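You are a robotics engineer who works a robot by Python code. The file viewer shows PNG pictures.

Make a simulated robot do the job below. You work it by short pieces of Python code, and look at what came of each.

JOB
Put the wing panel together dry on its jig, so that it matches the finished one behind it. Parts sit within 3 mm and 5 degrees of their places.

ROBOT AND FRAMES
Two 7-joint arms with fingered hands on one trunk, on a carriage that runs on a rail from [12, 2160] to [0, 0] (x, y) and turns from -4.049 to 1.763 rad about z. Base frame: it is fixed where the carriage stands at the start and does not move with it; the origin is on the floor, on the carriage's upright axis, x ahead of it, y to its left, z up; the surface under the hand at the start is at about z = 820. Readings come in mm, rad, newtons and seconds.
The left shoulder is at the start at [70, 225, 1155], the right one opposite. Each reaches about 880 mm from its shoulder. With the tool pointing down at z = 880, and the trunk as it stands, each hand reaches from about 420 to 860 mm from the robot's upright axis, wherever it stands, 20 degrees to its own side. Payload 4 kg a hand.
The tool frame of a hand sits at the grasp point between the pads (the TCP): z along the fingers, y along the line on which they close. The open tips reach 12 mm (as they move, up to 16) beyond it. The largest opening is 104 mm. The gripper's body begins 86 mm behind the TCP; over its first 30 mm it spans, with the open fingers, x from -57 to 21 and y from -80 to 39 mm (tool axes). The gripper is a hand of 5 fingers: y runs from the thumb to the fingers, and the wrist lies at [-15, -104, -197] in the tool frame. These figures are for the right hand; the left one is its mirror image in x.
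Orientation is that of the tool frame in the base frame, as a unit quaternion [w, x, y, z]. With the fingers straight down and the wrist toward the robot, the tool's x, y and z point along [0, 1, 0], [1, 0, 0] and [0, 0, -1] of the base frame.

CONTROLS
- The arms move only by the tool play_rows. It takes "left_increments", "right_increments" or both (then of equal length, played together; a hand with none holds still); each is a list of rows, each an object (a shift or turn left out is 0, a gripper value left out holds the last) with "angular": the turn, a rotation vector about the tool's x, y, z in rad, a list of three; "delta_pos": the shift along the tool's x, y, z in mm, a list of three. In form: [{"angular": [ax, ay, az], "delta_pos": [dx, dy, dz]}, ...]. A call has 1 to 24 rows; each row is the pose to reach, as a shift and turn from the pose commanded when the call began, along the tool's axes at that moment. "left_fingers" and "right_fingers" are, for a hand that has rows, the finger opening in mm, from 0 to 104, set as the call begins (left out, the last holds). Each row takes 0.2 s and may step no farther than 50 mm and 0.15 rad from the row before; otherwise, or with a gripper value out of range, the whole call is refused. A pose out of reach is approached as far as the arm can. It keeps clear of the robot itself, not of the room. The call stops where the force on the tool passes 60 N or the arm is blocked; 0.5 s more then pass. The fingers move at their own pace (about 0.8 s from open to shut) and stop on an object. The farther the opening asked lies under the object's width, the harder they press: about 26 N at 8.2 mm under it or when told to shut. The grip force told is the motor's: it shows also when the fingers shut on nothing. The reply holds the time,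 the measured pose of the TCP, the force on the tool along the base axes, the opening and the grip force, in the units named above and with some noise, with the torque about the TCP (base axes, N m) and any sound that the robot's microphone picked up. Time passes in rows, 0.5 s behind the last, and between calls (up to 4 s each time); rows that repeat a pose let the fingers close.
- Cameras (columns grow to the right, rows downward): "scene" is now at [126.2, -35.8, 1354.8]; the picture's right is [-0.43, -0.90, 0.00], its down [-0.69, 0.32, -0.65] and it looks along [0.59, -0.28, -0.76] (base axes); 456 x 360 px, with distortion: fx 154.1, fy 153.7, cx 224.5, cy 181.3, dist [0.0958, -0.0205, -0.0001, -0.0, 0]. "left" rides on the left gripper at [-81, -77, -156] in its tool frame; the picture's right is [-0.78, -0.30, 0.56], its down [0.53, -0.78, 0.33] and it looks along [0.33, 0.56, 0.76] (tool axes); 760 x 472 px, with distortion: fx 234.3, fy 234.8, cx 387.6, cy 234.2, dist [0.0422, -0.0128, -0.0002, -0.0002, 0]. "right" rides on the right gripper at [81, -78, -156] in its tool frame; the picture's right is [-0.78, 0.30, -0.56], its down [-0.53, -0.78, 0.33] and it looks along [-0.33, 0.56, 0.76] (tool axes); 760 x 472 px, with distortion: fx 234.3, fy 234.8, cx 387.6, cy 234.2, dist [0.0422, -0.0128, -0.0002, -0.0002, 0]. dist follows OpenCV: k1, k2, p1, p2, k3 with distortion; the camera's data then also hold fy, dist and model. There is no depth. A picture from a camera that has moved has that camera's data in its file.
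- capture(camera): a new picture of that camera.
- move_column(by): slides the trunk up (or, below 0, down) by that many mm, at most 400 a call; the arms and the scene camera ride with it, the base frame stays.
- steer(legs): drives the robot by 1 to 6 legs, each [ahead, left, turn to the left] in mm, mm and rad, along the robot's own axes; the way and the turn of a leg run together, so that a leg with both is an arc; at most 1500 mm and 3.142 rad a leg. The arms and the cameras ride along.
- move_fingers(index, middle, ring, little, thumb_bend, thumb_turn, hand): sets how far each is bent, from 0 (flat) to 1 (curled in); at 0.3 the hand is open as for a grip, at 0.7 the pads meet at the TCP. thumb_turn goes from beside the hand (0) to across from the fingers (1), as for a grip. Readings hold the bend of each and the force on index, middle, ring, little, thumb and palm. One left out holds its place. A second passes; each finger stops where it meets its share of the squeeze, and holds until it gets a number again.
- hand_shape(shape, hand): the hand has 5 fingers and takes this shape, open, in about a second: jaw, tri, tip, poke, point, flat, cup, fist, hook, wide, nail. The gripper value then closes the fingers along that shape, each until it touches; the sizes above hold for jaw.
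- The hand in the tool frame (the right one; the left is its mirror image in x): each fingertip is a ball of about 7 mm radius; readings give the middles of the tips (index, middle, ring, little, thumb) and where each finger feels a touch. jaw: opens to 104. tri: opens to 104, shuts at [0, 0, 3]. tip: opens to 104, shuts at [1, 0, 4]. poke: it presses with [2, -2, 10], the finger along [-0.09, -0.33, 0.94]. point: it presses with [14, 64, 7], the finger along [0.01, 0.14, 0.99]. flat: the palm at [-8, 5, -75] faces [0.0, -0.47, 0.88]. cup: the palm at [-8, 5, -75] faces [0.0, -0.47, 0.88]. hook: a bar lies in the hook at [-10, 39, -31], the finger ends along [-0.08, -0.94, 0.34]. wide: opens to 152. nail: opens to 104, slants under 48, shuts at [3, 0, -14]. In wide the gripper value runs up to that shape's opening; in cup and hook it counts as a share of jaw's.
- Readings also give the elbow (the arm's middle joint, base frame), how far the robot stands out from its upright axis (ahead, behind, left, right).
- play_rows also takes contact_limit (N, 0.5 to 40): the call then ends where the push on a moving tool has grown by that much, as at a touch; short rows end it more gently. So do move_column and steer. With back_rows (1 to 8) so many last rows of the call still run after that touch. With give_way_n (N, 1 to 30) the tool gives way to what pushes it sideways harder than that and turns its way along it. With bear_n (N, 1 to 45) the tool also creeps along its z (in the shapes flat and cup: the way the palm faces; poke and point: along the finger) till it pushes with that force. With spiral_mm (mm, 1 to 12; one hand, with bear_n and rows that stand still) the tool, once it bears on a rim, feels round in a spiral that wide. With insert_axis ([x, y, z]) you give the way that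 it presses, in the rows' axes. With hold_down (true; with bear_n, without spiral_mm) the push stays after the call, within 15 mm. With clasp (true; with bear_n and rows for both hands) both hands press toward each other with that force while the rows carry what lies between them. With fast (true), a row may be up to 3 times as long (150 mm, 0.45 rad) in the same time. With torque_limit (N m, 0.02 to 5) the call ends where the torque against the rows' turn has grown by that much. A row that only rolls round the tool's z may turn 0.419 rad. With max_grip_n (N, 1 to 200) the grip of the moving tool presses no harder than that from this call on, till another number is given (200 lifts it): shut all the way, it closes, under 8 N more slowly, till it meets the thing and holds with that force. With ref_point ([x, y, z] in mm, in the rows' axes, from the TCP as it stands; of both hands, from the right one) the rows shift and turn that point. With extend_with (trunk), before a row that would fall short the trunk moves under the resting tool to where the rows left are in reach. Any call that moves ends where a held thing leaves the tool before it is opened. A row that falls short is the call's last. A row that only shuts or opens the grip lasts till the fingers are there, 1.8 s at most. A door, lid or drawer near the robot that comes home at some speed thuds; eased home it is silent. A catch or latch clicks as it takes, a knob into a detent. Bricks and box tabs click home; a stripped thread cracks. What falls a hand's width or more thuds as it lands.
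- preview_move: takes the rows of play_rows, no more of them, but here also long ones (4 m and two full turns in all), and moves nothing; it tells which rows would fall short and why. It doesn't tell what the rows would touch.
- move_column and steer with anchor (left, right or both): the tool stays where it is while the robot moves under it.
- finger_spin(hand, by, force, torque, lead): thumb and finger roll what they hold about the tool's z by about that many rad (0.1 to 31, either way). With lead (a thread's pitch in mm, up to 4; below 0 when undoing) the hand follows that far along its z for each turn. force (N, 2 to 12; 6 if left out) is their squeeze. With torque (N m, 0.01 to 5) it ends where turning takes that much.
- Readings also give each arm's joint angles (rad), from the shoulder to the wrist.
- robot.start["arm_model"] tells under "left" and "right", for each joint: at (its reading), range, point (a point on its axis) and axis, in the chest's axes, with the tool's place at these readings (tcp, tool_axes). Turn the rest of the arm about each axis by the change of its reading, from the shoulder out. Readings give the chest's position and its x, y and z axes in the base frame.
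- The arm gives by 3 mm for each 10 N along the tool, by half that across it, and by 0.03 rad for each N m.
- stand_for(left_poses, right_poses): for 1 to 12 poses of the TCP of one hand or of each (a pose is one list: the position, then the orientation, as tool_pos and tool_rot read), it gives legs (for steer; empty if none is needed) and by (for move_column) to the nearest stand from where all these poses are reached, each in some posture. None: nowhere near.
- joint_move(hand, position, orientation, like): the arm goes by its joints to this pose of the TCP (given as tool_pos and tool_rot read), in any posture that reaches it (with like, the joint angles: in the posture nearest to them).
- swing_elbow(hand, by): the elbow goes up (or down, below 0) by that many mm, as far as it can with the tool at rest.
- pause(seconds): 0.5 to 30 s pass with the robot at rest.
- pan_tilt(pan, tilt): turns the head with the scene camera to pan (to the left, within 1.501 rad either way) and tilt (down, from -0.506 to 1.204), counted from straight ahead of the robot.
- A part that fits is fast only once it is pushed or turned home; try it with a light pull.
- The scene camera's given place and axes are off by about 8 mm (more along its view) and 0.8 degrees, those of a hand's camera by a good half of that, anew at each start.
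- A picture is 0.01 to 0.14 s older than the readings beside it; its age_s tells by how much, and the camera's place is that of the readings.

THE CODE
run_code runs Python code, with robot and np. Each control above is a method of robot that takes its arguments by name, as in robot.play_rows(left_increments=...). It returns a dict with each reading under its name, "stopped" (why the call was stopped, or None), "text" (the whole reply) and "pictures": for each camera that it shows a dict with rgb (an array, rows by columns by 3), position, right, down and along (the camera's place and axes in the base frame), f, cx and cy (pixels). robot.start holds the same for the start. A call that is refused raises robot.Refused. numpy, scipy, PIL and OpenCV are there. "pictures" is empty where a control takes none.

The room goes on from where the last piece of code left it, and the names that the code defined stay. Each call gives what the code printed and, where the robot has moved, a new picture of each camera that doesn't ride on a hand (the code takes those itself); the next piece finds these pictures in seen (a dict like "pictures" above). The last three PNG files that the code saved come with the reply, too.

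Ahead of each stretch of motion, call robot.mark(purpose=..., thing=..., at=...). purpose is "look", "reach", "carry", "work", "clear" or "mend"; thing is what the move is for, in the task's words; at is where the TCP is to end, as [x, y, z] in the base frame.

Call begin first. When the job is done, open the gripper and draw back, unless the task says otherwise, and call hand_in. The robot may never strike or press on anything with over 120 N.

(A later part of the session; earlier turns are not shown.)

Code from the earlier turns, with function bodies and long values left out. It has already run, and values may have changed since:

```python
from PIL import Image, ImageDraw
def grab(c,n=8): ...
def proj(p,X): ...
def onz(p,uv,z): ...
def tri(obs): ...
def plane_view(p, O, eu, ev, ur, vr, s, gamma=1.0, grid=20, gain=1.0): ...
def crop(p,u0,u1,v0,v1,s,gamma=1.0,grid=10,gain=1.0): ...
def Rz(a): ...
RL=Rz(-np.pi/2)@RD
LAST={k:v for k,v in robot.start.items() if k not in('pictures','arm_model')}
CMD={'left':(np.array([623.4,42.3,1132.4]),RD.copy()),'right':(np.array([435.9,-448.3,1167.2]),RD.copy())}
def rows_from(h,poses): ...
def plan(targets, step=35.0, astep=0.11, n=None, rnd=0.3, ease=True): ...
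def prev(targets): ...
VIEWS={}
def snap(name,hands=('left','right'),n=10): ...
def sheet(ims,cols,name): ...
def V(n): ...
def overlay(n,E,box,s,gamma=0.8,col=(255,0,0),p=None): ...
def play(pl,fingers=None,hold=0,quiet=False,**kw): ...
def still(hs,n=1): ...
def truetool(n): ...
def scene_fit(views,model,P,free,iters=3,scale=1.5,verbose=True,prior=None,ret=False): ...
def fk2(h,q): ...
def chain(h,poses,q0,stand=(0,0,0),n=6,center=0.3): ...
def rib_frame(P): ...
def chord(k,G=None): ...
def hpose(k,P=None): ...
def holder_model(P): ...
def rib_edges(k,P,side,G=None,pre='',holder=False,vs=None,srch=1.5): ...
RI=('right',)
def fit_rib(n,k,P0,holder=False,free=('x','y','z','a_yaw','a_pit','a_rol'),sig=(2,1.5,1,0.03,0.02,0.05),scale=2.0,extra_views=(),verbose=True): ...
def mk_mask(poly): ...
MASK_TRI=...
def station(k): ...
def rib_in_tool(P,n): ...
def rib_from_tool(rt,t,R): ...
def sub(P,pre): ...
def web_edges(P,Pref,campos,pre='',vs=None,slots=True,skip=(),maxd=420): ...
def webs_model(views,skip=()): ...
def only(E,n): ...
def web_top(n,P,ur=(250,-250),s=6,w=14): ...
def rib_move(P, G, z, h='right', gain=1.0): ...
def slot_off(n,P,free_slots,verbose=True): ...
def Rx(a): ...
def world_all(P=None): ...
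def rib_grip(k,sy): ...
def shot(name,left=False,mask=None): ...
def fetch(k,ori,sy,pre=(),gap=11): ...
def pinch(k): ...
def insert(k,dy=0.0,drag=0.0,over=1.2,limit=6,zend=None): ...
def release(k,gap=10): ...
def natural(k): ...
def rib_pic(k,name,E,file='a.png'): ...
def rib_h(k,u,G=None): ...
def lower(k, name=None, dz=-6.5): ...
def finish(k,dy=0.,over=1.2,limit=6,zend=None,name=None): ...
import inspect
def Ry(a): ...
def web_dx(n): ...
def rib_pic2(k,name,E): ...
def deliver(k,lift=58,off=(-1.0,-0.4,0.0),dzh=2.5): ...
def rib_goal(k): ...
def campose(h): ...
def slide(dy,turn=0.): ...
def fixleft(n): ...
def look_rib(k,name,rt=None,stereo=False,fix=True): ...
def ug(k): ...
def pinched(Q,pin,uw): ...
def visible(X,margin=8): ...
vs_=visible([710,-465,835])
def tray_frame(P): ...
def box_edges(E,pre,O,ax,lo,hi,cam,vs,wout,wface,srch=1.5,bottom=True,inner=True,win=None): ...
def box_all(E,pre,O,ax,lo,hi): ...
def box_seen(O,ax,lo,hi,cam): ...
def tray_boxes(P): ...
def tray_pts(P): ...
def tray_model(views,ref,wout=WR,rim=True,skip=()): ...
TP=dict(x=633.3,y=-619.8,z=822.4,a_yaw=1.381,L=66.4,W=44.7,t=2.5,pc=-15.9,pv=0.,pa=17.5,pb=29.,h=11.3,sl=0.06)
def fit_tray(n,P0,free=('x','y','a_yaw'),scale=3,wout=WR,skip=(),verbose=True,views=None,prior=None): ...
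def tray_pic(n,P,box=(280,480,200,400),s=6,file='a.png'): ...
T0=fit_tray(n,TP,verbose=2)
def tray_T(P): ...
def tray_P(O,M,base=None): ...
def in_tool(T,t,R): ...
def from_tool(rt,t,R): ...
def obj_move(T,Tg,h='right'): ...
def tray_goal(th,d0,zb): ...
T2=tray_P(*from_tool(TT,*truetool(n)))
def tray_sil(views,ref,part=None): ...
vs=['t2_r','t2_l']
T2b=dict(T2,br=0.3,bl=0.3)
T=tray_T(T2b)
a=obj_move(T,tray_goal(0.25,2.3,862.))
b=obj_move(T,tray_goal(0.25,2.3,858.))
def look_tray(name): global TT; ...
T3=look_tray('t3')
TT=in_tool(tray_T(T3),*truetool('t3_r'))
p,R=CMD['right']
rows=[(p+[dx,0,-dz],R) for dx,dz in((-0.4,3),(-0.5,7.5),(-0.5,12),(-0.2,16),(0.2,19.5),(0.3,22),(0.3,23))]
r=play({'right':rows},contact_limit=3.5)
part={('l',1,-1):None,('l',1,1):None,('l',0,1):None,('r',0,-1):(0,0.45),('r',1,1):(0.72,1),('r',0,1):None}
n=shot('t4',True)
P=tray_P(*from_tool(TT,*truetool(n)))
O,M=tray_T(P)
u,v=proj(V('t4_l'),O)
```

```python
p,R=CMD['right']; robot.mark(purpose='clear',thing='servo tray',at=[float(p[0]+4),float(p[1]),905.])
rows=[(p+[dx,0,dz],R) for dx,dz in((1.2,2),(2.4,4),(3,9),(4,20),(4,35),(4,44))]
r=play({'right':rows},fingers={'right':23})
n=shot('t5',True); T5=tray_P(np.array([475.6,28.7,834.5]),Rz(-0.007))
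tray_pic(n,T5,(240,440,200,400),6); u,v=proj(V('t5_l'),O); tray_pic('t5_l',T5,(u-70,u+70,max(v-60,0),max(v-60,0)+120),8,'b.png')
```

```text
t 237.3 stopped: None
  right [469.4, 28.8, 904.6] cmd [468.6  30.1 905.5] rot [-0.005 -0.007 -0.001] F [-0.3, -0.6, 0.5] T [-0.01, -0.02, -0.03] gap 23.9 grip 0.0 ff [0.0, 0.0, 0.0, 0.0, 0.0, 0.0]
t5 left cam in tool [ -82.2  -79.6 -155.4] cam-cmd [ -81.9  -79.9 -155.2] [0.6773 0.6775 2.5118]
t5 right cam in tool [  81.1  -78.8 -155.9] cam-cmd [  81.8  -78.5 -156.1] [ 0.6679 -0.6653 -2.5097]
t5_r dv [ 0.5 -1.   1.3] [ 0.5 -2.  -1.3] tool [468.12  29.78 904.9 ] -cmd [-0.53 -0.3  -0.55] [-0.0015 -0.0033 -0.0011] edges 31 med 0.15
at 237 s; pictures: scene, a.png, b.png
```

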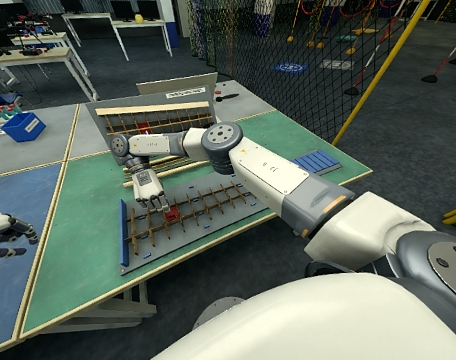

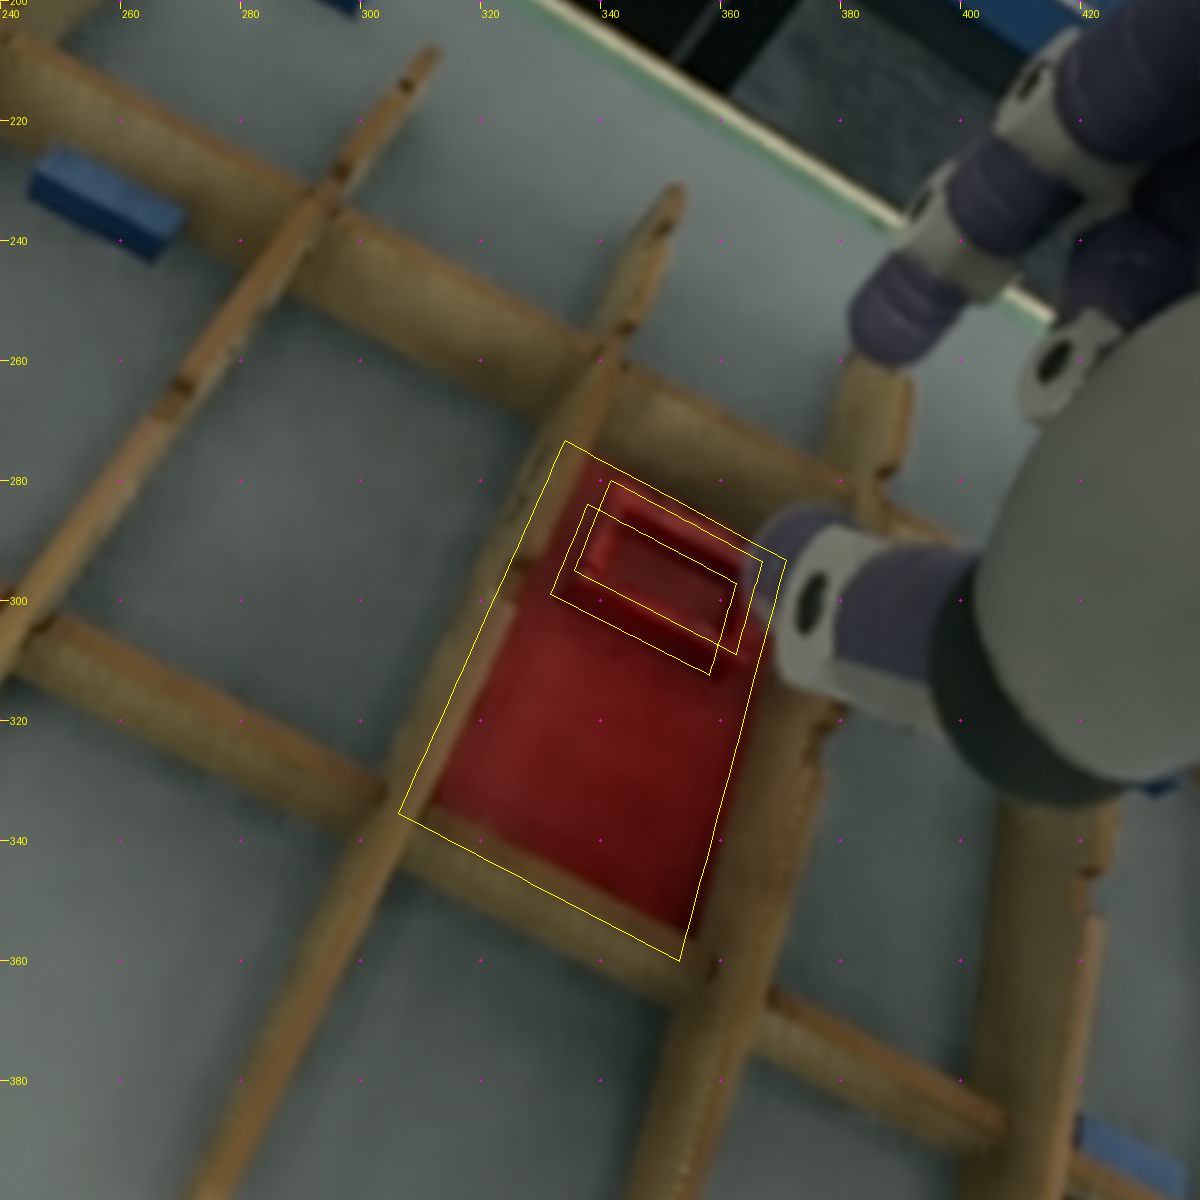

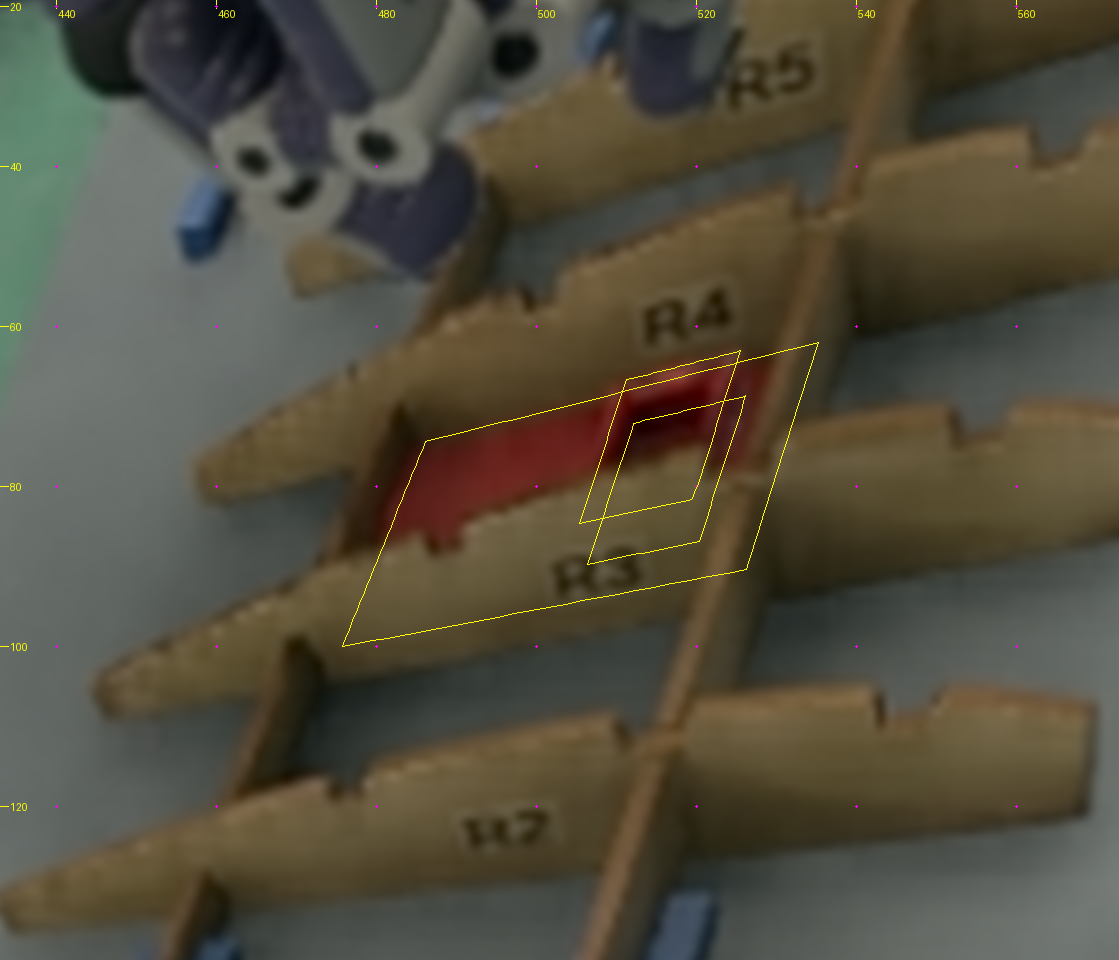

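```python
ims=[]
for n_,P_ in(('t5_r',T5),('t0_r',T0),('k10h_r',TP),('k2a_r',TP)):
    O,e1,e2,e3=tray_frame(P_); C=O+e1*P_['pc']
    for h in(11.,2.3):
        im=plane_view(V(n_),C+e3*h,e2,e1,(22,-22),(-20,20),7.5,gamma=0.6,grid=5); ImageDraw.Draw(im).text((100,30),f'{n_} h={h}'); ims.append(im)
sheet(ims,4,'a.png')
ims=[]
for n_,d,uv,_ in vs_[:3]:
    ims.append(crop(V(n_),uv[0]-22,uv[0]+22,uv[1]-16,uv[1]+28,14,gamma=0.7,grid=5))
sc=grab('scene',20); uv=proj(sc,np.array([710,-465,835.])); print(uv); ims.append(crop(sc,uv[0]-11,uv[0]+11,uv[1]-11,uv[1]+11,28,gamma=0.7,grid=5))
sheet(ims,2,'b.png')
```

```text
[249.6684378  145.30976664]
at 237 s; pictures: a.png, b.png
```

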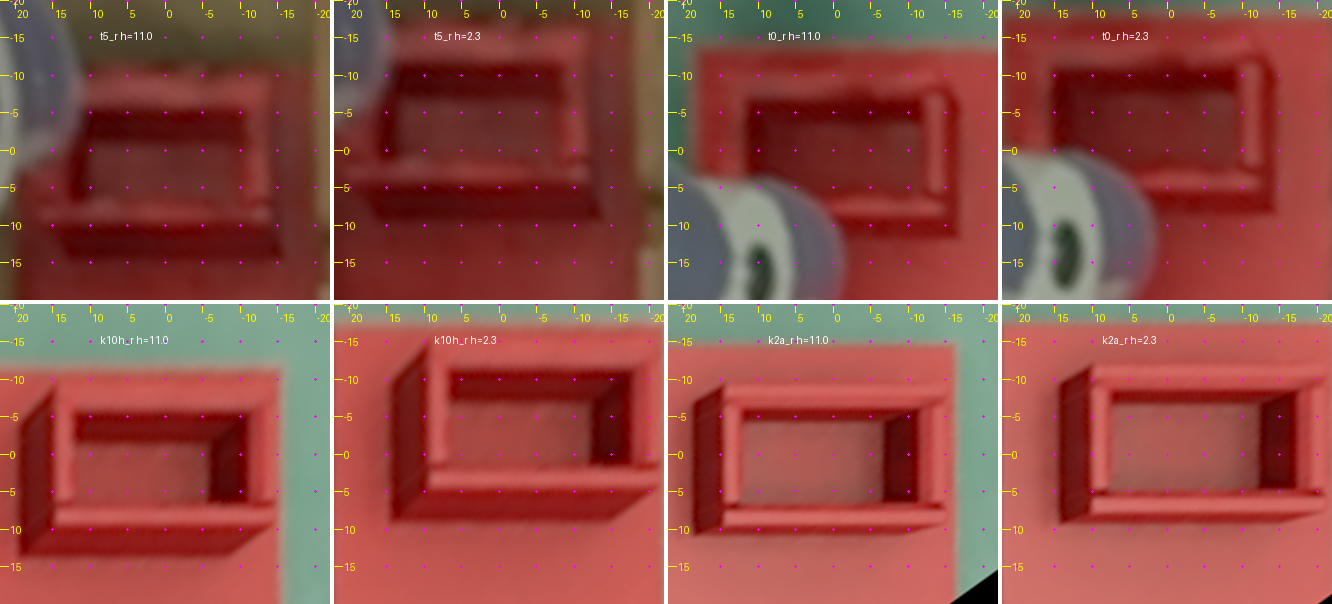

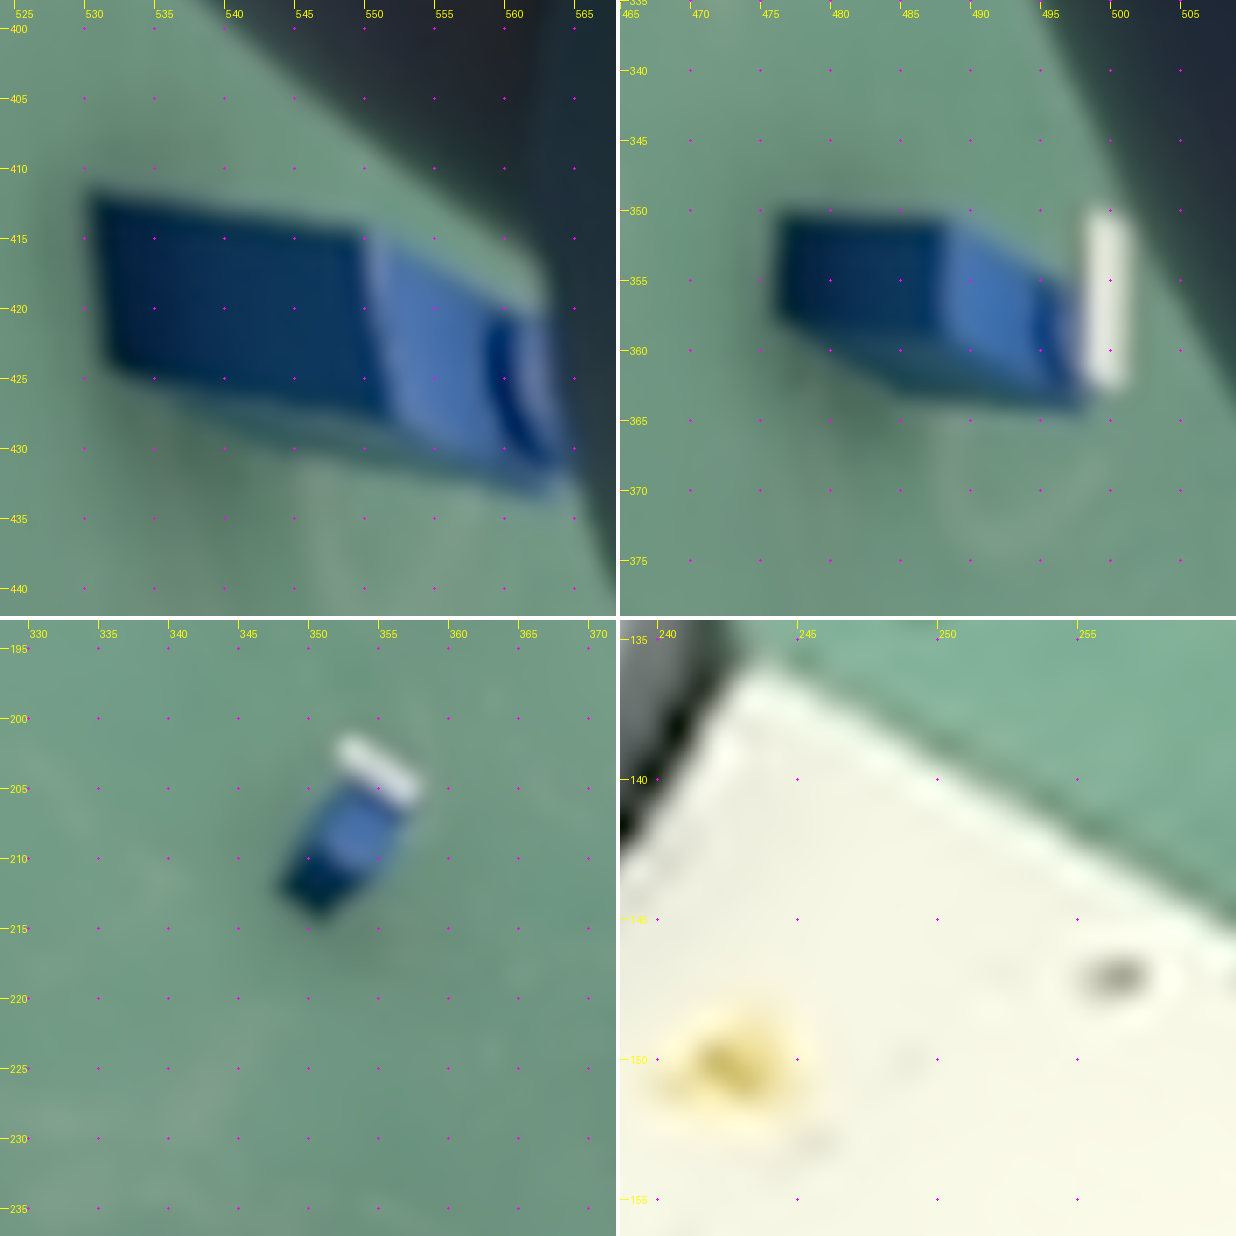

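```python
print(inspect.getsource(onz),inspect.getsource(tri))
a,b,c=V('k4a_r'),V('r0_r'),V('s_r')
for p_,pts in((a,[(530.2,411.7),(531.7,424.3)]),(b,[(476.1,350.2),(476.0,358.0),(485,363)]),(c,[(347.7,212),(351,215)])): print([onz(p_,np.array(u),822.4).round(1) for u in pts])
for h in(22,24,26):
  print(h)
  for p_,pts in((a,[(549.7,414.4),(551.5,428),(563,433.5)]),(b,[(488.2,350.6),(488.0,359.0),(498,364.6)])): print([onz(p_,np.array(u),822.4+h).round(1) for u in pts])
for h in(28,31,34):
  print(h,[onz(b,np.array(u),822.4+h).round(1) for u in[(499.8,350),(499.6,363)]],[onz(c,np.array(u),822.4+h).round(1) for u in[(352.3,202),(357.8,205.5)]])
```

```text
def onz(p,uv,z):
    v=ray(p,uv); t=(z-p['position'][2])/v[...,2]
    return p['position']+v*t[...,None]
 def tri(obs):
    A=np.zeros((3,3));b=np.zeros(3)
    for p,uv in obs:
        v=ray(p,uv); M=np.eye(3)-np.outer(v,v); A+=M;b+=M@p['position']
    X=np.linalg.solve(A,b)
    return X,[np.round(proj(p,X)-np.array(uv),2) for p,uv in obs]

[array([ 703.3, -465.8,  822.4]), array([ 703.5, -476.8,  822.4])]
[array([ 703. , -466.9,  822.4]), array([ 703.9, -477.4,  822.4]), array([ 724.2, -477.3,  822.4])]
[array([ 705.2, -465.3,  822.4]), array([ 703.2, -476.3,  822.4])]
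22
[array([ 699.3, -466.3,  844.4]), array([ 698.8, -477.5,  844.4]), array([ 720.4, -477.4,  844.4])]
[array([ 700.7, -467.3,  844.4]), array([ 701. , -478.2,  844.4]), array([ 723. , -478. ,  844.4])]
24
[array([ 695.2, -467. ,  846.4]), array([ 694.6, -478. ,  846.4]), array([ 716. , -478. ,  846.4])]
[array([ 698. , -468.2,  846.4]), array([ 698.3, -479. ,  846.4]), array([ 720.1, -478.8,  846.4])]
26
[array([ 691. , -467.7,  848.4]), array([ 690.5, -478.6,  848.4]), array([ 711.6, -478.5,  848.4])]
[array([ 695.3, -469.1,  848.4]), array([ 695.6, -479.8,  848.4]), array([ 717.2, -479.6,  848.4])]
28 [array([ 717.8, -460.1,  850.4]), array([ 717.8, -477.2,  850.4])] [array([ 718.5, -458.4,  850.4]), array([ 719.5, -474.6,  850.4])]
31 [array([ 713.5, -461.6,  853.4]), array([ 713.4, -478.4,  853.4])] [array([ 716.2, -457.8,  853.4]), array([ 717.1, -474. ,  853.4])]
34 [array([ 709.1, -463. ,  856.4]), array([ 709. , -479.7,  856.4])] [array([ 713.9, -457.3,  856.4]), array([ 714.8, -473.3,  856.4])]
at 237 s; pictures: none, as the robot has not moved
```

```python
sg=np.array([709.3,-471.7,842.4]); pk=np.array([460.2,29.9+5.0,862.])
for pit in(0.1,0.2,0.3):
    Rs=Ry(-pit)@RL; Rp_=Rz(-np.pi/2)@Rs
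    print(pit,(Rs@[-15,-104,-197]).round(0))
    q=chain('right',[(sg+[0,0,70],Rs),(sg,Rs),(sg+[0,0,70],Rs),([570,-220,920],Rz(-0.8)@Rs),(pk+[0,0,50],Rp_),(pk,Rp_)],LAST['right_joint angles'])
    print(robot.preview_move(right_increments=rows_from('right',[([570,-220,920],Rz(-0.8)@Rs),(sg+[0,0,70],Rs),(sg,Rs),(sg+[0,0,70],Rs),([570,-220,920],Rz(-0.8)@Rs),(pk+[0,0,50],Rp_),(pk,Rp_)]))['text'].split('\n')[0])
print(RL)
```

```text
0.1 [-35. 104. 195.]
   [ 709.3 -471.7  912.4] [ 1.67  0.58 -2.05  0.81 -1.87  1.4  -1.24] err 0.0 elbow [ 363. -398. 1175.] margin 0.52
   [ 709.3 -471.7  842.4] [ 1.54  0.54 -2.05  0.72 -1.89  1.3  -1.21] err 0.0 elbow [ 370. -385. 1136.] margin 0.52
   [ 709.3 -471.7  912.4] [ 1.67  0.59 -2.04  0.81 -1.88  1.4  -1.24] err 0.0 elbow [ 363. -398. 1175.] margin 0.53
   [ 570. -220.  920.] [ 1.85  0.3  -2.23  1.23 -1.19  1.8   0.01] err 0.0 elbow [ 390. -310. 1235.] margin 0.21
   [460.2  34.9 912. ] [ 1.76 -0.06 -2.05  1.14 -0.66  1.63  1.03] err 0.0 elbow [ 404. -188. 1210.] margin 0.35
   [460.2  34.9 862. ] [ 1.65 -0.06 -2.04  1.1  -0.75  1.6   1.02] err 0.0 elbow [ 408. -186. 1171.] margin 0.34
every row is in reach
0.2 [-54. 104. 190.]
   [ 709.3 -471.7  912.4] [ 1.69  0.66 -2.05  0.96 -1.94  1.35 -1.1 ] err 0.0 elbow [ 349. -419. 1180.] margin 0.52
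   [ 709.3 -471.7  842.4] [ 1.56  0.62 -2.05  0.88 -1.97  1.25 -1.05] err 0.0 elbow [ 357. -408. 1143.] margin 0.52
   [ 709.3 -471.7  912.4] [ 1.69  0.66 -2.03  0.96 -1.95  1.35 -1.1 ] err 0.0 elbow [ 348. -420. 1179.] margin 0.53
   [ 570. -220.  920.] [ 1.86  0.29 -2.23  1.29 -1.25  1.79  0.11] err 0.0 elbow [ 390. -307. 1238.] margin 0.22
   [460.2  34.9 912. ] [ 1.75 -0.12 -2.07  1.07 -0.68  1.71  1.08] err 0.0 elbow [ 402. -168. 1205.] margin 0.29
   [460.2  34.9 862. ] [ 1.63 -0.13 -2.06  1.03 -0.77  1.67  1.07] err 0.0 elbow [ 405. -165. 1166.] margin 0.28
every row is in reach
0.3 [-73. 104. 184.]
   [ 709.3 -471.7  912.4] [ 1.71  0.72 -2.05  1.08 -2.02  1.3  -0.97] err 0.0 elbow [ 335. -437. 1182.] margin 0.52
   [ 709.3 -471.7  842.4] [ 1.57  0.68 -2.05  1.   -2.06  1.2  -0.91] err 0.0 elbow [ 345. -426. 1145.] margin 0.52
   [ 709.3 -471.7  912.4] [ 1.7   0.73 -2.03  1.08 -2.03  1.31 -0.97] err 0.0 elbow [ 335. -438. 1180.] margin 0.54
   [ 570. -220.  920.] [ 1.87  0.27 -2.24  1.34 -1.3   1.78  0.21] err 0.0 elbow [ 391. -302. 1240.] margin 0.23
   [460.2  34.9 912. ] [ 1.73 -0.18 -2.08  1.   -0.7   1.78  1.13] err 0.0 elbow [ 399. -148. 1197.] margin 0.22
   [460.2  34.9 862. ] [ 1.61 -0.19 -2.07  0.95 -0.79  1.75  1.11] err 0.0 elbow [ 401. -144. 1159.] margin 0.21
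every row is in reach
[[ 1.  0.  0.]
 [ 0. -1.  0.]
 [ 0.  0. -1.]]
at 237 s; pictures: scene
```

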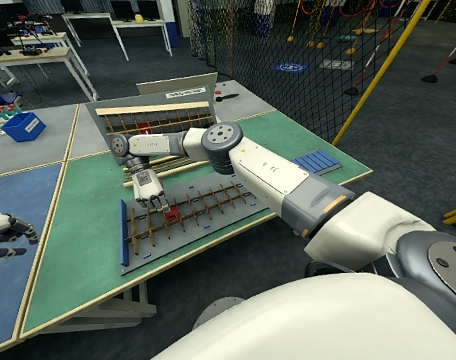

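```python
Rs=Ry(-0.15)@RL; robot.mark(purpose='reach',thing='servo',at=list(map(float,sg)))
hov=sg+[-1.5,0.3,22]
wp=[(np.array([570.,-220,918]),Rz(-0.8)@Rs),(hov+[-6,6,40],Rs),(hov,Rs)]
pl=plan({'right':wp},step=42,astep=0.11,rnd=0.45); print(len(pl['right']))
r=play(pl,fingers={'right':24}); print(r['right_fingertips'])
snap('s0',RI); n='s0_r'; VIEWS[n]['free']=MASK_TRI; VIEWS[n]['dv']=np.zeros(6); print(truetool(n)[0])
SP=dict(x=714.3,y=-471.7,z=822.4,a_yaw=0.,L=22.5,W=11.8,h=20.,hx=5.7,hz=27.,hw=4.,h0=-4.5,h1=13.)
def servo_pts(P):
    O,*ax=tray_frame(P); B={}; box_all(B,'B',O,ax,(-P['L']/2,-P['W']/2,0),(P['L']/2,P['W']/2,P['h']))
    for i in(-1,1):
        for j in(-1,1):
            c=O+ax[0]*i*P['L']/2+ax[1]*j*P['W']/2; B[f'Bv{i}{j}']=(c,c+ax[2]*P['h'],-(ax[0]*i+ax[1]*j))
    H={}; box_all(H,'H',O,ax,(P['hx']-P['hw']/2,P['h0'],P['hz']-1.5),(P['hx']+P['hw']/2,P['h1'],P['hz'])); B.update({a:b for a,b in H.items() if a[1]=='t'})
    return B
sheet([crop(V(n),330,430,230,330,7,gamma=0.7),overlay(n,servo_pts(SP),(330,430,230,330),7,col=(255,255,0))],2,'a.png')
```

```text
21
t 241.9 stopped: None
  right [709.6, -472.7, 865.3] cmd [ 707.8 -471.4  864.4] rot [0.002 0.002 0.004] F [0.3, -0.7, 0.1] T [0.0, 0.02, -0.05] gap 24.9 grip 0.0 ff [0.0, 0.0, 0.1, 0.0, 0.0, 0.0]
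[[-0.8, 18.6, 3.5], [-9.0, -3.9, -47.2], [-25.2, -6.8, -54.1], [-36.5, -8.0, -62.2], [0.1, -20.3, 2.3]]
s0 right cam in tool [  81.3  -77.  -156.1] cam-cmd [  83.2  -75.7 -156.7] [ 0.67   -0.6707 -2.5025]
[ 709.85667875 -474.04948746  865.50011032]
at 242 s; pictures: scene, a.png
```

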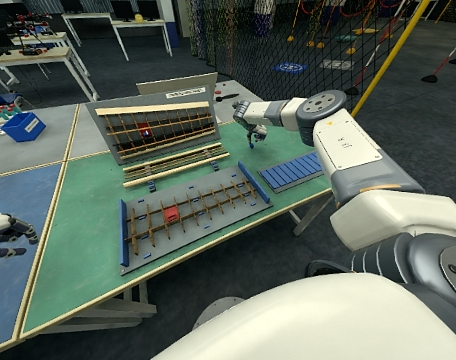

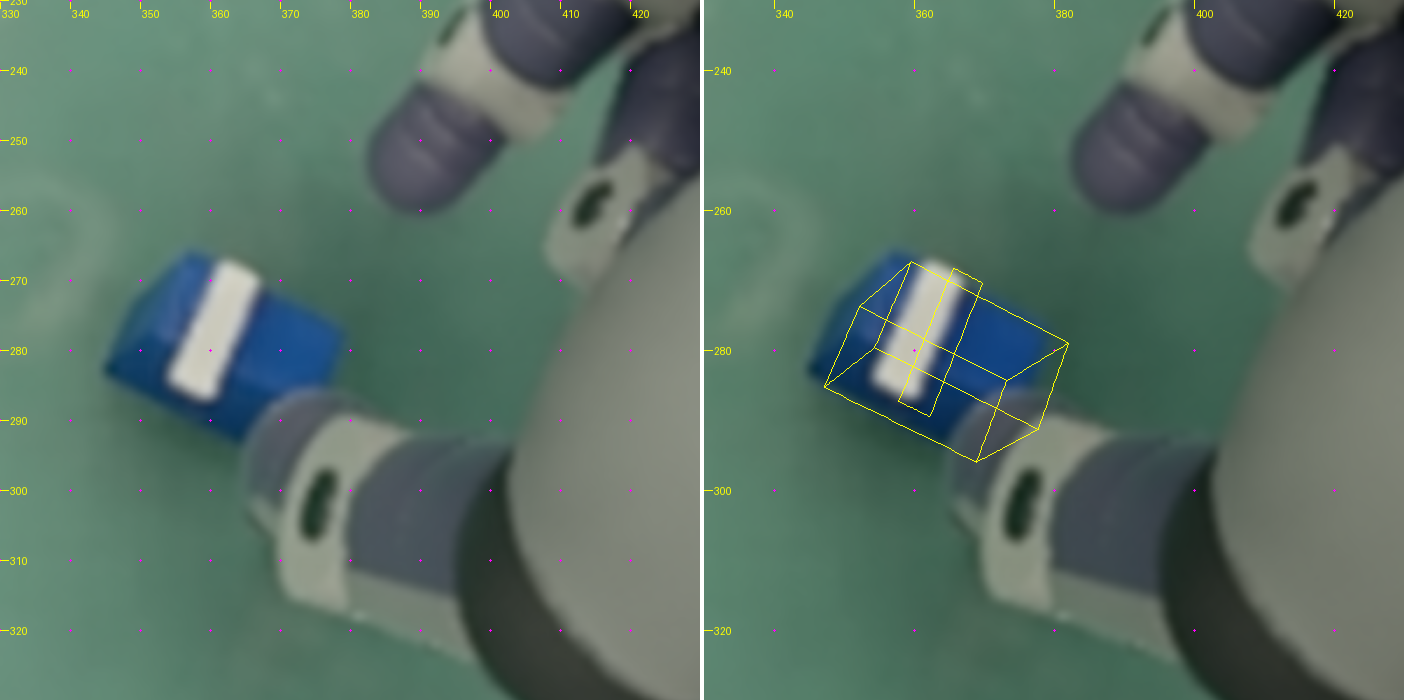

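```python
WB=(0,-1,1); WW=(1,0,0)
def servo_model(use):
    def m(P):
        B=servo_pts(P); E={}
        for (n,k),(w,fr) in use.items():
            A_,B_,d=B[k]; E[n+k]=(A_+(B_-A_)*fr[0],A_+(B_-A_)*fr[1],d,w,1.5,{n})
        return E
    return m
F=(0,1)
use={(n,'Bb01'):((0,-1,.3),F),(n,'Bb11'):((0,-1,.3),(0.3,1)),(n,'Bt1-1'):((-.3,-.7,1),(0,0.5)),(n,'Bt0-1'):((-.3,-.7,1),(0,0.7)),(n,'Bv1-1'):((-.3,-.7,1),F),(n,'Bt01'):((0,.3,.7),F),(n,'Bt11'):((0,.3,.7),(0.1,0.55))}
S0=dict(SP,x=717.2,y=-472.0)
scene_fit([n],servo_model(use),S0,['x','y','a_yaw','L','W','h'],iters=4,scale=1.5,verbose=2,prior={'L':(22.7,0.5),'W':(12,0.4),'h':(20,1)})
useH={(n,k):(WW,F) for k in('Ht0-1','Ht01','Ht1-1','Ht11')}
scene_fit([n],servo_model(useH),S0,['hx','hw','h0','h1'],iters=4,scale=1.5,verbose=2)
sheet([crop(V(n),335,395,255,305,11,gamma=0.7),overlay(n,servo_pts(S0),(335,395,255,305),11,col=(255,255,0))],2,'a.png')
t,R=truetool(n); print('servo centre - tool',np.array([S0['x'],S0['y'],S0['z']+S0['h']])-t)
```

```text
{'x': (717.34, 0.28), 'y': (-471.21, 0.24), 'a_yaw': (-0.0182, 0.0256), 'L': (22.7, 0.5), 'W': (10.26, 0.46), 'h': (20.74, 0.55)}
   s0_rBb01 s0_r:-0.07
   s0_rBb11 s0_r:0.00
   s0_rBv1-1 s0_r:0.01
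   s0_rBt01 s0_r:0.05
   s0_rBt11 s0_r:-0.00
{'hx': (5.65, 0.07), 'hw': (5.32, 0.13), 'h0': (-4.4, 0.15), 'h1': (11.77, 0.12)}
   s0_rHt0-1 s0_r:0.01
   s0_rHt01 s0_r:0.00
   s0_rHt1-1 s0_r:-0.01
   s0_rHt11 s0_r:-0.02
servo centre - tool [  7.48362312   2.83761554 -22.35730409]
at 242 s; pictures: a.png
```

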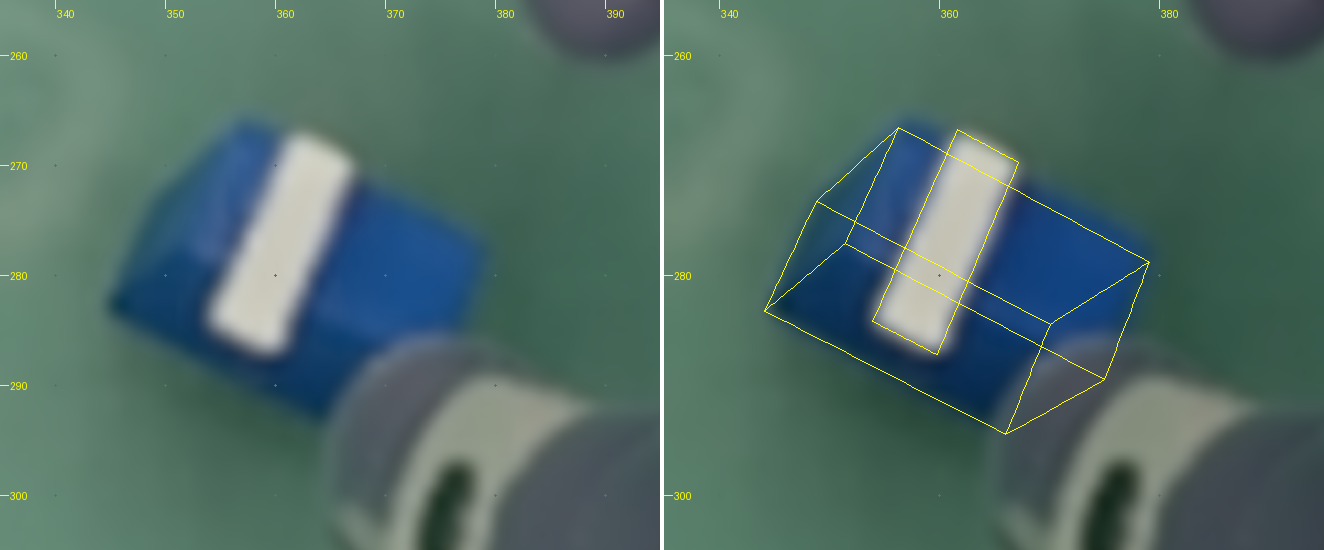

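```python
S0.update(y=-472.0,W=11.8,h0=-3.6,h1=12.5,a_yaw=-0.01)
p,R=CMD['right']; g=p+[1.0,1.4,-22.9]
r=play({'right':[(g+[0,0,z],R) for z in(17,10,4.5,1.2,0)]}); assert not r['stopped']
robot.mark(purpose='carry',thing='servo',at=[460.2,35.5,861.])
r=play(still(RI,2),fingers={'right':0},max_grip_n=7.0); print(r['right_fingertips'])
snap('s1',RI); n='s1_r'; VIEWS[n]['free']=MASK_TRI; VIEWS[n]['dv']=np.zeros(6); print(truetool(n)[0])
sheet([crop(V(n),345,405,245,295,11,gamma=0.7),overlay(n,servo_pts(S0),(345,405,245,295),11,col=(255,255,0))],2,'a.png')
```

```text
t 243.3 stopped: None
  right [711.5, -469.4, 840.5] cmd [ 708.8 -470.   841.5] rot [ 0.002 -0.     0.004] F [-0.5, 0.2, 0.2] T [-0.01, -0.01, -0.03] gap 24.9 grip 0.1 ff [0.0, 0.1, 0.0, 0.1, 0.0, 0.1]
t 245.1 stopped: None
  right [711.4, -469.7, 840.5] cmd [ 708.8 -470.   841.5] rot [-0.    -0.     0.004] F [0.1, 0.2, 0.4] T [0.0, -0.02, 0.03] gap 10.6 grip 7.1 ff [6.1, 0.0, 0.1, 0.0, 6.0, 0.0]
  * left_mean force [0.22, -0.09, -0.11]
  * right_mean force [0.06, -0.17, 0.11]
  * right_touch [[1.4, 5.1, 4.0], None, None, None, [-0.1, -7.2, 1.8]]
[[1.1, 9.4, 4.9], [-8.2, -3.2, -54.7], [-24.6, -7.2, -61.7], [-36.2, -7.4, -67.1], [0.0, -13.5, 2.0]]
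s1 right cam in tool [  81.8  -77.7 -156.8] cam-cmd [  83.9  -78.3 -155.4] [ 0.6721 -0.6757 -2.5039]
[ 711.59149267 -470.5020877   841.67062679]
at 245 s; pictures: scene, a.png
```

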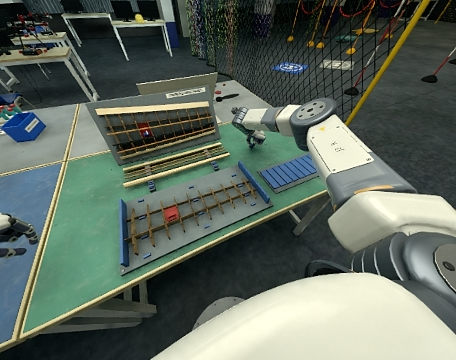

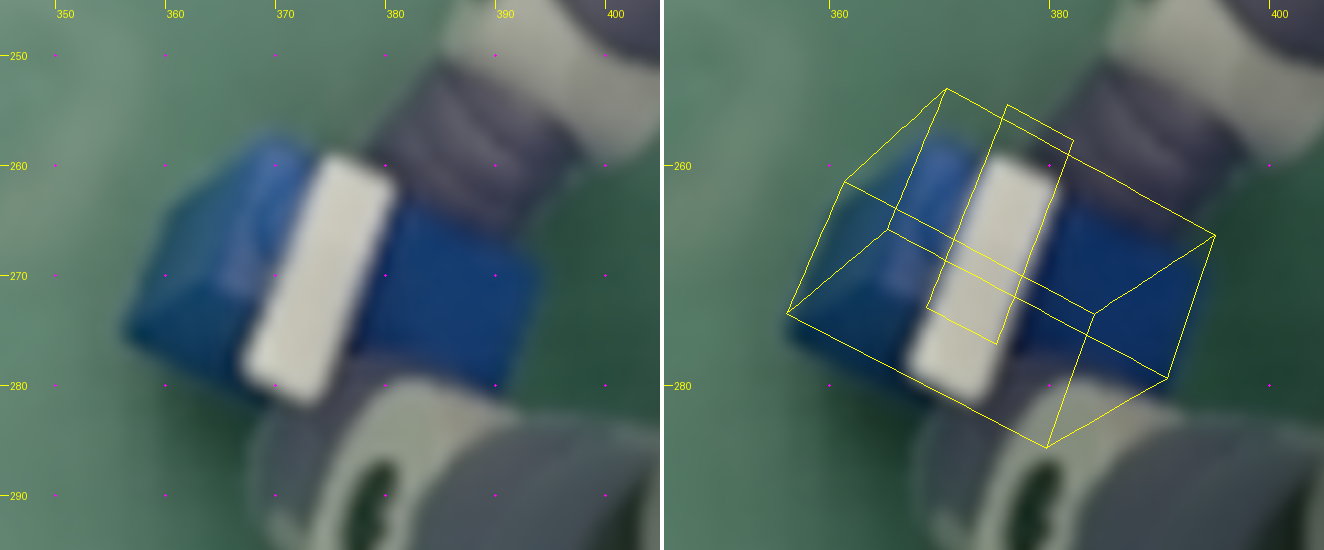

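```python
def nomask(n):
    p=VIEWS[n]
    for k in list(p.keys()):
        if 'mask' in k or k=='occ': print('drop',k); p.pop(k)
    p['free']=np.ones((472,760),np.uint8)
print([k for k in VIEWS['s1_r'].keys()], MASK_TRI.dtype, MASK_TRI.shape, MASK_TRI.max())
```

```text
['position', 'right', 'down', 'along', 'f', 'cx', 'cy', 'fy', 'dist', 'model', 'age_s', 'rgb', 'cam', 'read', 'spread', 'tool', 'cmd', 'tips', 'name', 'free', 'dv'] uint8 (472, 760) 1
at 245 s; pictures: none, as the robot has not moved
```

```python
ONES=np.ones((472,760),np.uint8)
# shape from the hover picture
n0='s0_r'; VIEWS[n0]['free']=ONES
WE=(-.3,-.7,1)
use={(n0,'Bb01'):((0,-1,.3),F),(n0,'Bb11'):((0,-1,.3),(0.3,1)),(n0,'Bt1-1'):(WE,(0,0.55)),(n0,'Bt0-1'):(WE,(0,0.6)),(n0,'Bv1-1'):(WE,F),(n0,'Bt01'):((0,.3,.7),F),(n0,'Bt11'):((0,.3,.7),(0.1,0.55))}
use.update({(n0,k):(WW,F) for k in('Ht0-1','Ht01','Ht1-1','Ht11')})
S0=dict(S0); scene_fit([n0],servo_model(use),S0,['x','y','a_yaw','L','W','h','hx','hw','h0','h1'],iters=4,scale=1.3,verbose=1)
def fit_servo(n,P0,free=('x','y','z','a_yaw','a_p','a_r'),extra={},prior=None,scale=2):
    VIEWS[n]['free']=ONES
    use={(n,'Bb01'):((0,-1,.3),F),(n,'Bb11'):((0,-1,.3),(0.62,1)),(n,'Bt0-1'):(WE,(0.1,0.8)),(n,'Bv1-1'):(WE,F),(n,'Bt01'):((0,.3,.7),F),(n,'Bt1-1'):((-1,0,1),(0.05,0.55))}
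    use.update({(n,k):(WW,F) for k in('Ht0-1','Ht01','Ht1-1','Ht11')}); use.update(extra); use={a:b for a,b in use.items() if b}
    P=dict(P0); scene_fit(sorted({a[0] for a in use}),servo_model(use),P,list(free),iters=4,scale=scale,verbose=2,prior=prior); return P
S1=dict(S0,y=S0['y']+1.2,z=823.,a_p=0.,a_r=-0.1)
S1=fit_servo('s1_r',S1,prior={'z':(823.0,0.3)})
sheet([overlay(n0,servo_pts(S0),(335,395,255,305),11,col=(255,255,0)),overlay(n,servo_pts(S1),(345,405,245,295),11,col=(255,255,0))],2,'a.png')
```

```text
{'x': (717.44, 0.14), 'y': (-471.77, 0.16), 'a_yaw': (-0.0147, 0.0121), 'L': (22.25, 0.21), 'W': (11.42, 0.24), 'h': (21.14, 0.54), 'hx': (5.55, 0.17), 'hw': (5.32, 0.13), 'h0': (-3.86, 0.23), 'h1': (12.3, 0.21)}
{'x': (717.57, 0.25), 'y': (-469.58, 0.38), 'z': (824.19, 0.76), 'a_yaw': (0.0198, 0.0093), 'a_p': (-0.0055, 0.0067), 'a_r': (-0.0869, 0.0053)}
   s1_rBb01 s1_r:-0.22
   s1_rBb11 s1_r:0.03
   s1_rBt0-1 s1_r:-0.10
   s1_rBv1-1 s1_r:0.07
   s1_rBt01 s1_r:0.13
   s1_rBt1-1 s1_r:-0.09
   s1_rHt0-1 s1_r:0.11
   s1_rHt01 s1_r:-0.06
   s1_rHt1-1 s1_r:0.10
   s1_rHt11 s1_r:0.04
at 245 s; pictures: a.png
```

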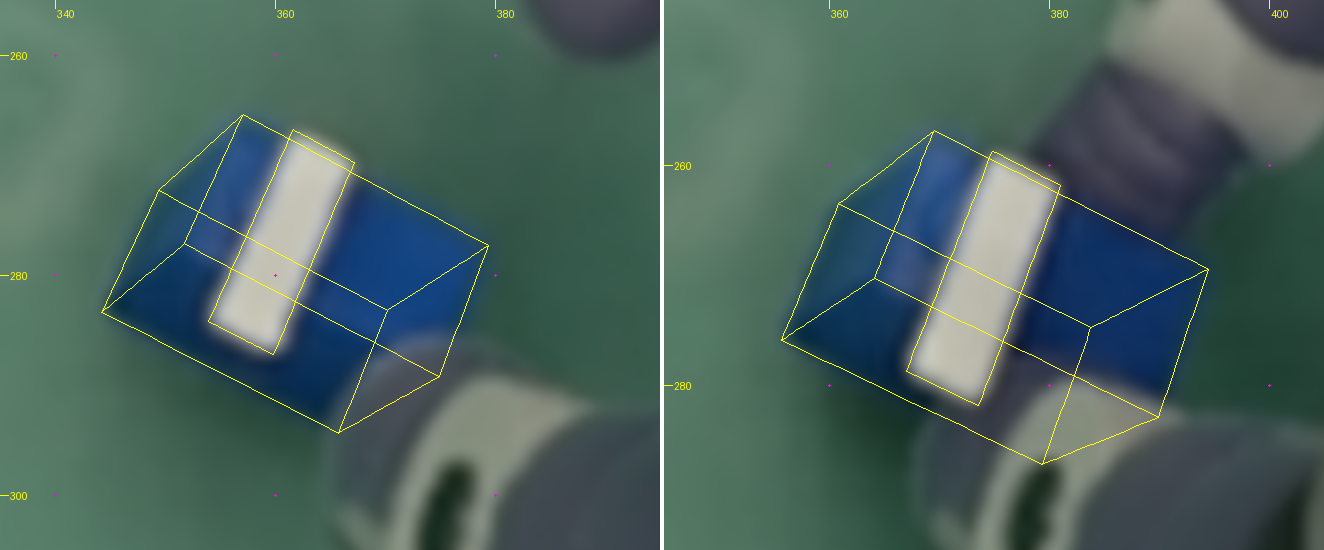

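```python
SS=in_tool(tray_T(S1),*truetool('s1_r')); SS=(SS[0]+[-0.4,0.4,0.8],SS[1])
PK=np.array([460.2,29.9]); PKyaw=-0.007
def servo_goal(z,lean=0.02): return np.array([PK[0],PK[1],z]),Ry(lean)@Rz(PKyaw-np.pi/2)
p0,R0_=CMD['right']; Tc=from_tool(SS,p0+[-0.3,-0.4,-0.5],R0_)
hov,Rh=obj_move(Tc,servo_goal(853.)); print(hov)
wp=[(p0+[-3,3,72],R0_),(np.array([590.,-250,918]),Rz(-0.7)@R0_),(np.array([hov[0],hov[1],915.]),Rh),(hov+[0,0,4],Rh)]
pl=plan({'right':wp},step=40,astep=0.1,rnd=0.35,n=22)['right']+[(hov+[0,0,1],Rh),(hov,Rh)]
P_=np.array([p0]+[p for p,R in pl]); print(np.linalg.norm(np.diff(P_,axis=0),axis=1).round(0),P_[-7:].round(0))
r=prev({'right':pl[1::2]+[obj_move(Tc,servo_goal(838.))]}); assert 'short' not in r['text']
r=play({'right':pl}); assert not r['stopped']; print(r['right_fingertips'],r['right_joint angles'])
n=shot('s2',True); S2=tray_P(*from_tool(SS,*truetool(n)),base=S0); print({a:round(float(S2[a]),3) for a in('x','y','z','a_yaw','a_p','a_r')})
T5b=tray_P(np.array([475.8,29.8,834.5]),Rz(-0.007))
def servo_pic(name,P):
    E={**servo_pts(P),**{a:b for a,b in tray_pts(T5b).items() if a[:2]=='Rt'}}
    box=(335,405,240,310); ims=[crop(V(name+'_r'),*box,9,gamma=0.6),overlay(name+'_r',E,box,9,gamma=0.6,col=(255,255,0))]
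    u,v=proj(V(name+'_l'),np.array([460,30,P['z']+10])); box=(u-35,u+35,v-35,v+35)
    ims+=[crop(V(name+'_l'),*box,9,gamma=0.6),overlay(name+'_l',E,box,9,gamma=0.6,col=(255,255,0))]; sheet(ims,2,'a.png')
servo_pic('s2',S2)
```

```text
[458.97407877  35.42390541 871.75525527]
[ 5. 15. 24. 27. 34. 37. 37. 37. 37. 37. 37. 37. 37. 37. 37. 37. 37. 37. 28. 19. 15.  5.  3.  1.] [[473.   5. 915.]
 [461.  31. 913.]
 [459.  35. 895.]
 [459.  35. 881.]
 [459.  35. 876.]
 [459.  35. 873.]
 [459.  35. 872.]]
every row is in reach
right fingertips at the last pose, as now bent (base frame): [[451.0, 34.0, 852.0], [461.0, 52.0, 909.0], [465.0, 70.0, 914.0], [466.0, 81.0, 918.0], [474.0, 35.0, 855.0]]
t 250.3 stopped: None
  right [460.2, 36.1, 870.9] cmd [459.   35.4 871.8] rot [-0.001 -0.005 -0.001] F [-0.1, 0.0, 0.0] T [-0.02, 0.02, 0.0] gap 10.6 grip 7.2 ff [5.7, 0.1, 0.1, 0.0, 5.7, 0.0]
  * right_touch [[0.7, 4.7, 3.9], None, None, None, [-0.3, -7.4, 2.1]]
[[1.1, 9.4, 4.9], [-8.5, -1.8, -59.3], [-25.4, -4.8, -66.1], [-37.1, -4.5, -69.7], [0.0, -13.5, 2.0]] [1.567, -0.03, -1.866, 1.138, -0.969, 1.663, 1.189]
s2 left cam in tool [ -82.2  -79.6 -155.5] cam-cmd [ -81.8  -79.8 -155.5] [0.6776 0.6775 2.5119]
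s2 right cam in tool [  80.6  -78.8 -155.5] cam-cmd [  79.8  -79.1 -155.1] [ 0.6742 -0.6656 -2.5074]
s2_r dv [-0.3 -0.8  0. ] [-0.8 -0.8 -1.2] tool [459.95  36.58 870.92] -cmd [ 0.98  1.15 -0.84] [ 0.0023 -0.0014 -0.0005] edges 26 med 0.28
{'x': 461.56, 'y': 30.787, 'z': 852.679, 'a_yaw': -1.578, 'a_p': -0.002, 'a_r': -0.019}
at 250 s; pictures: scene, a.png
```

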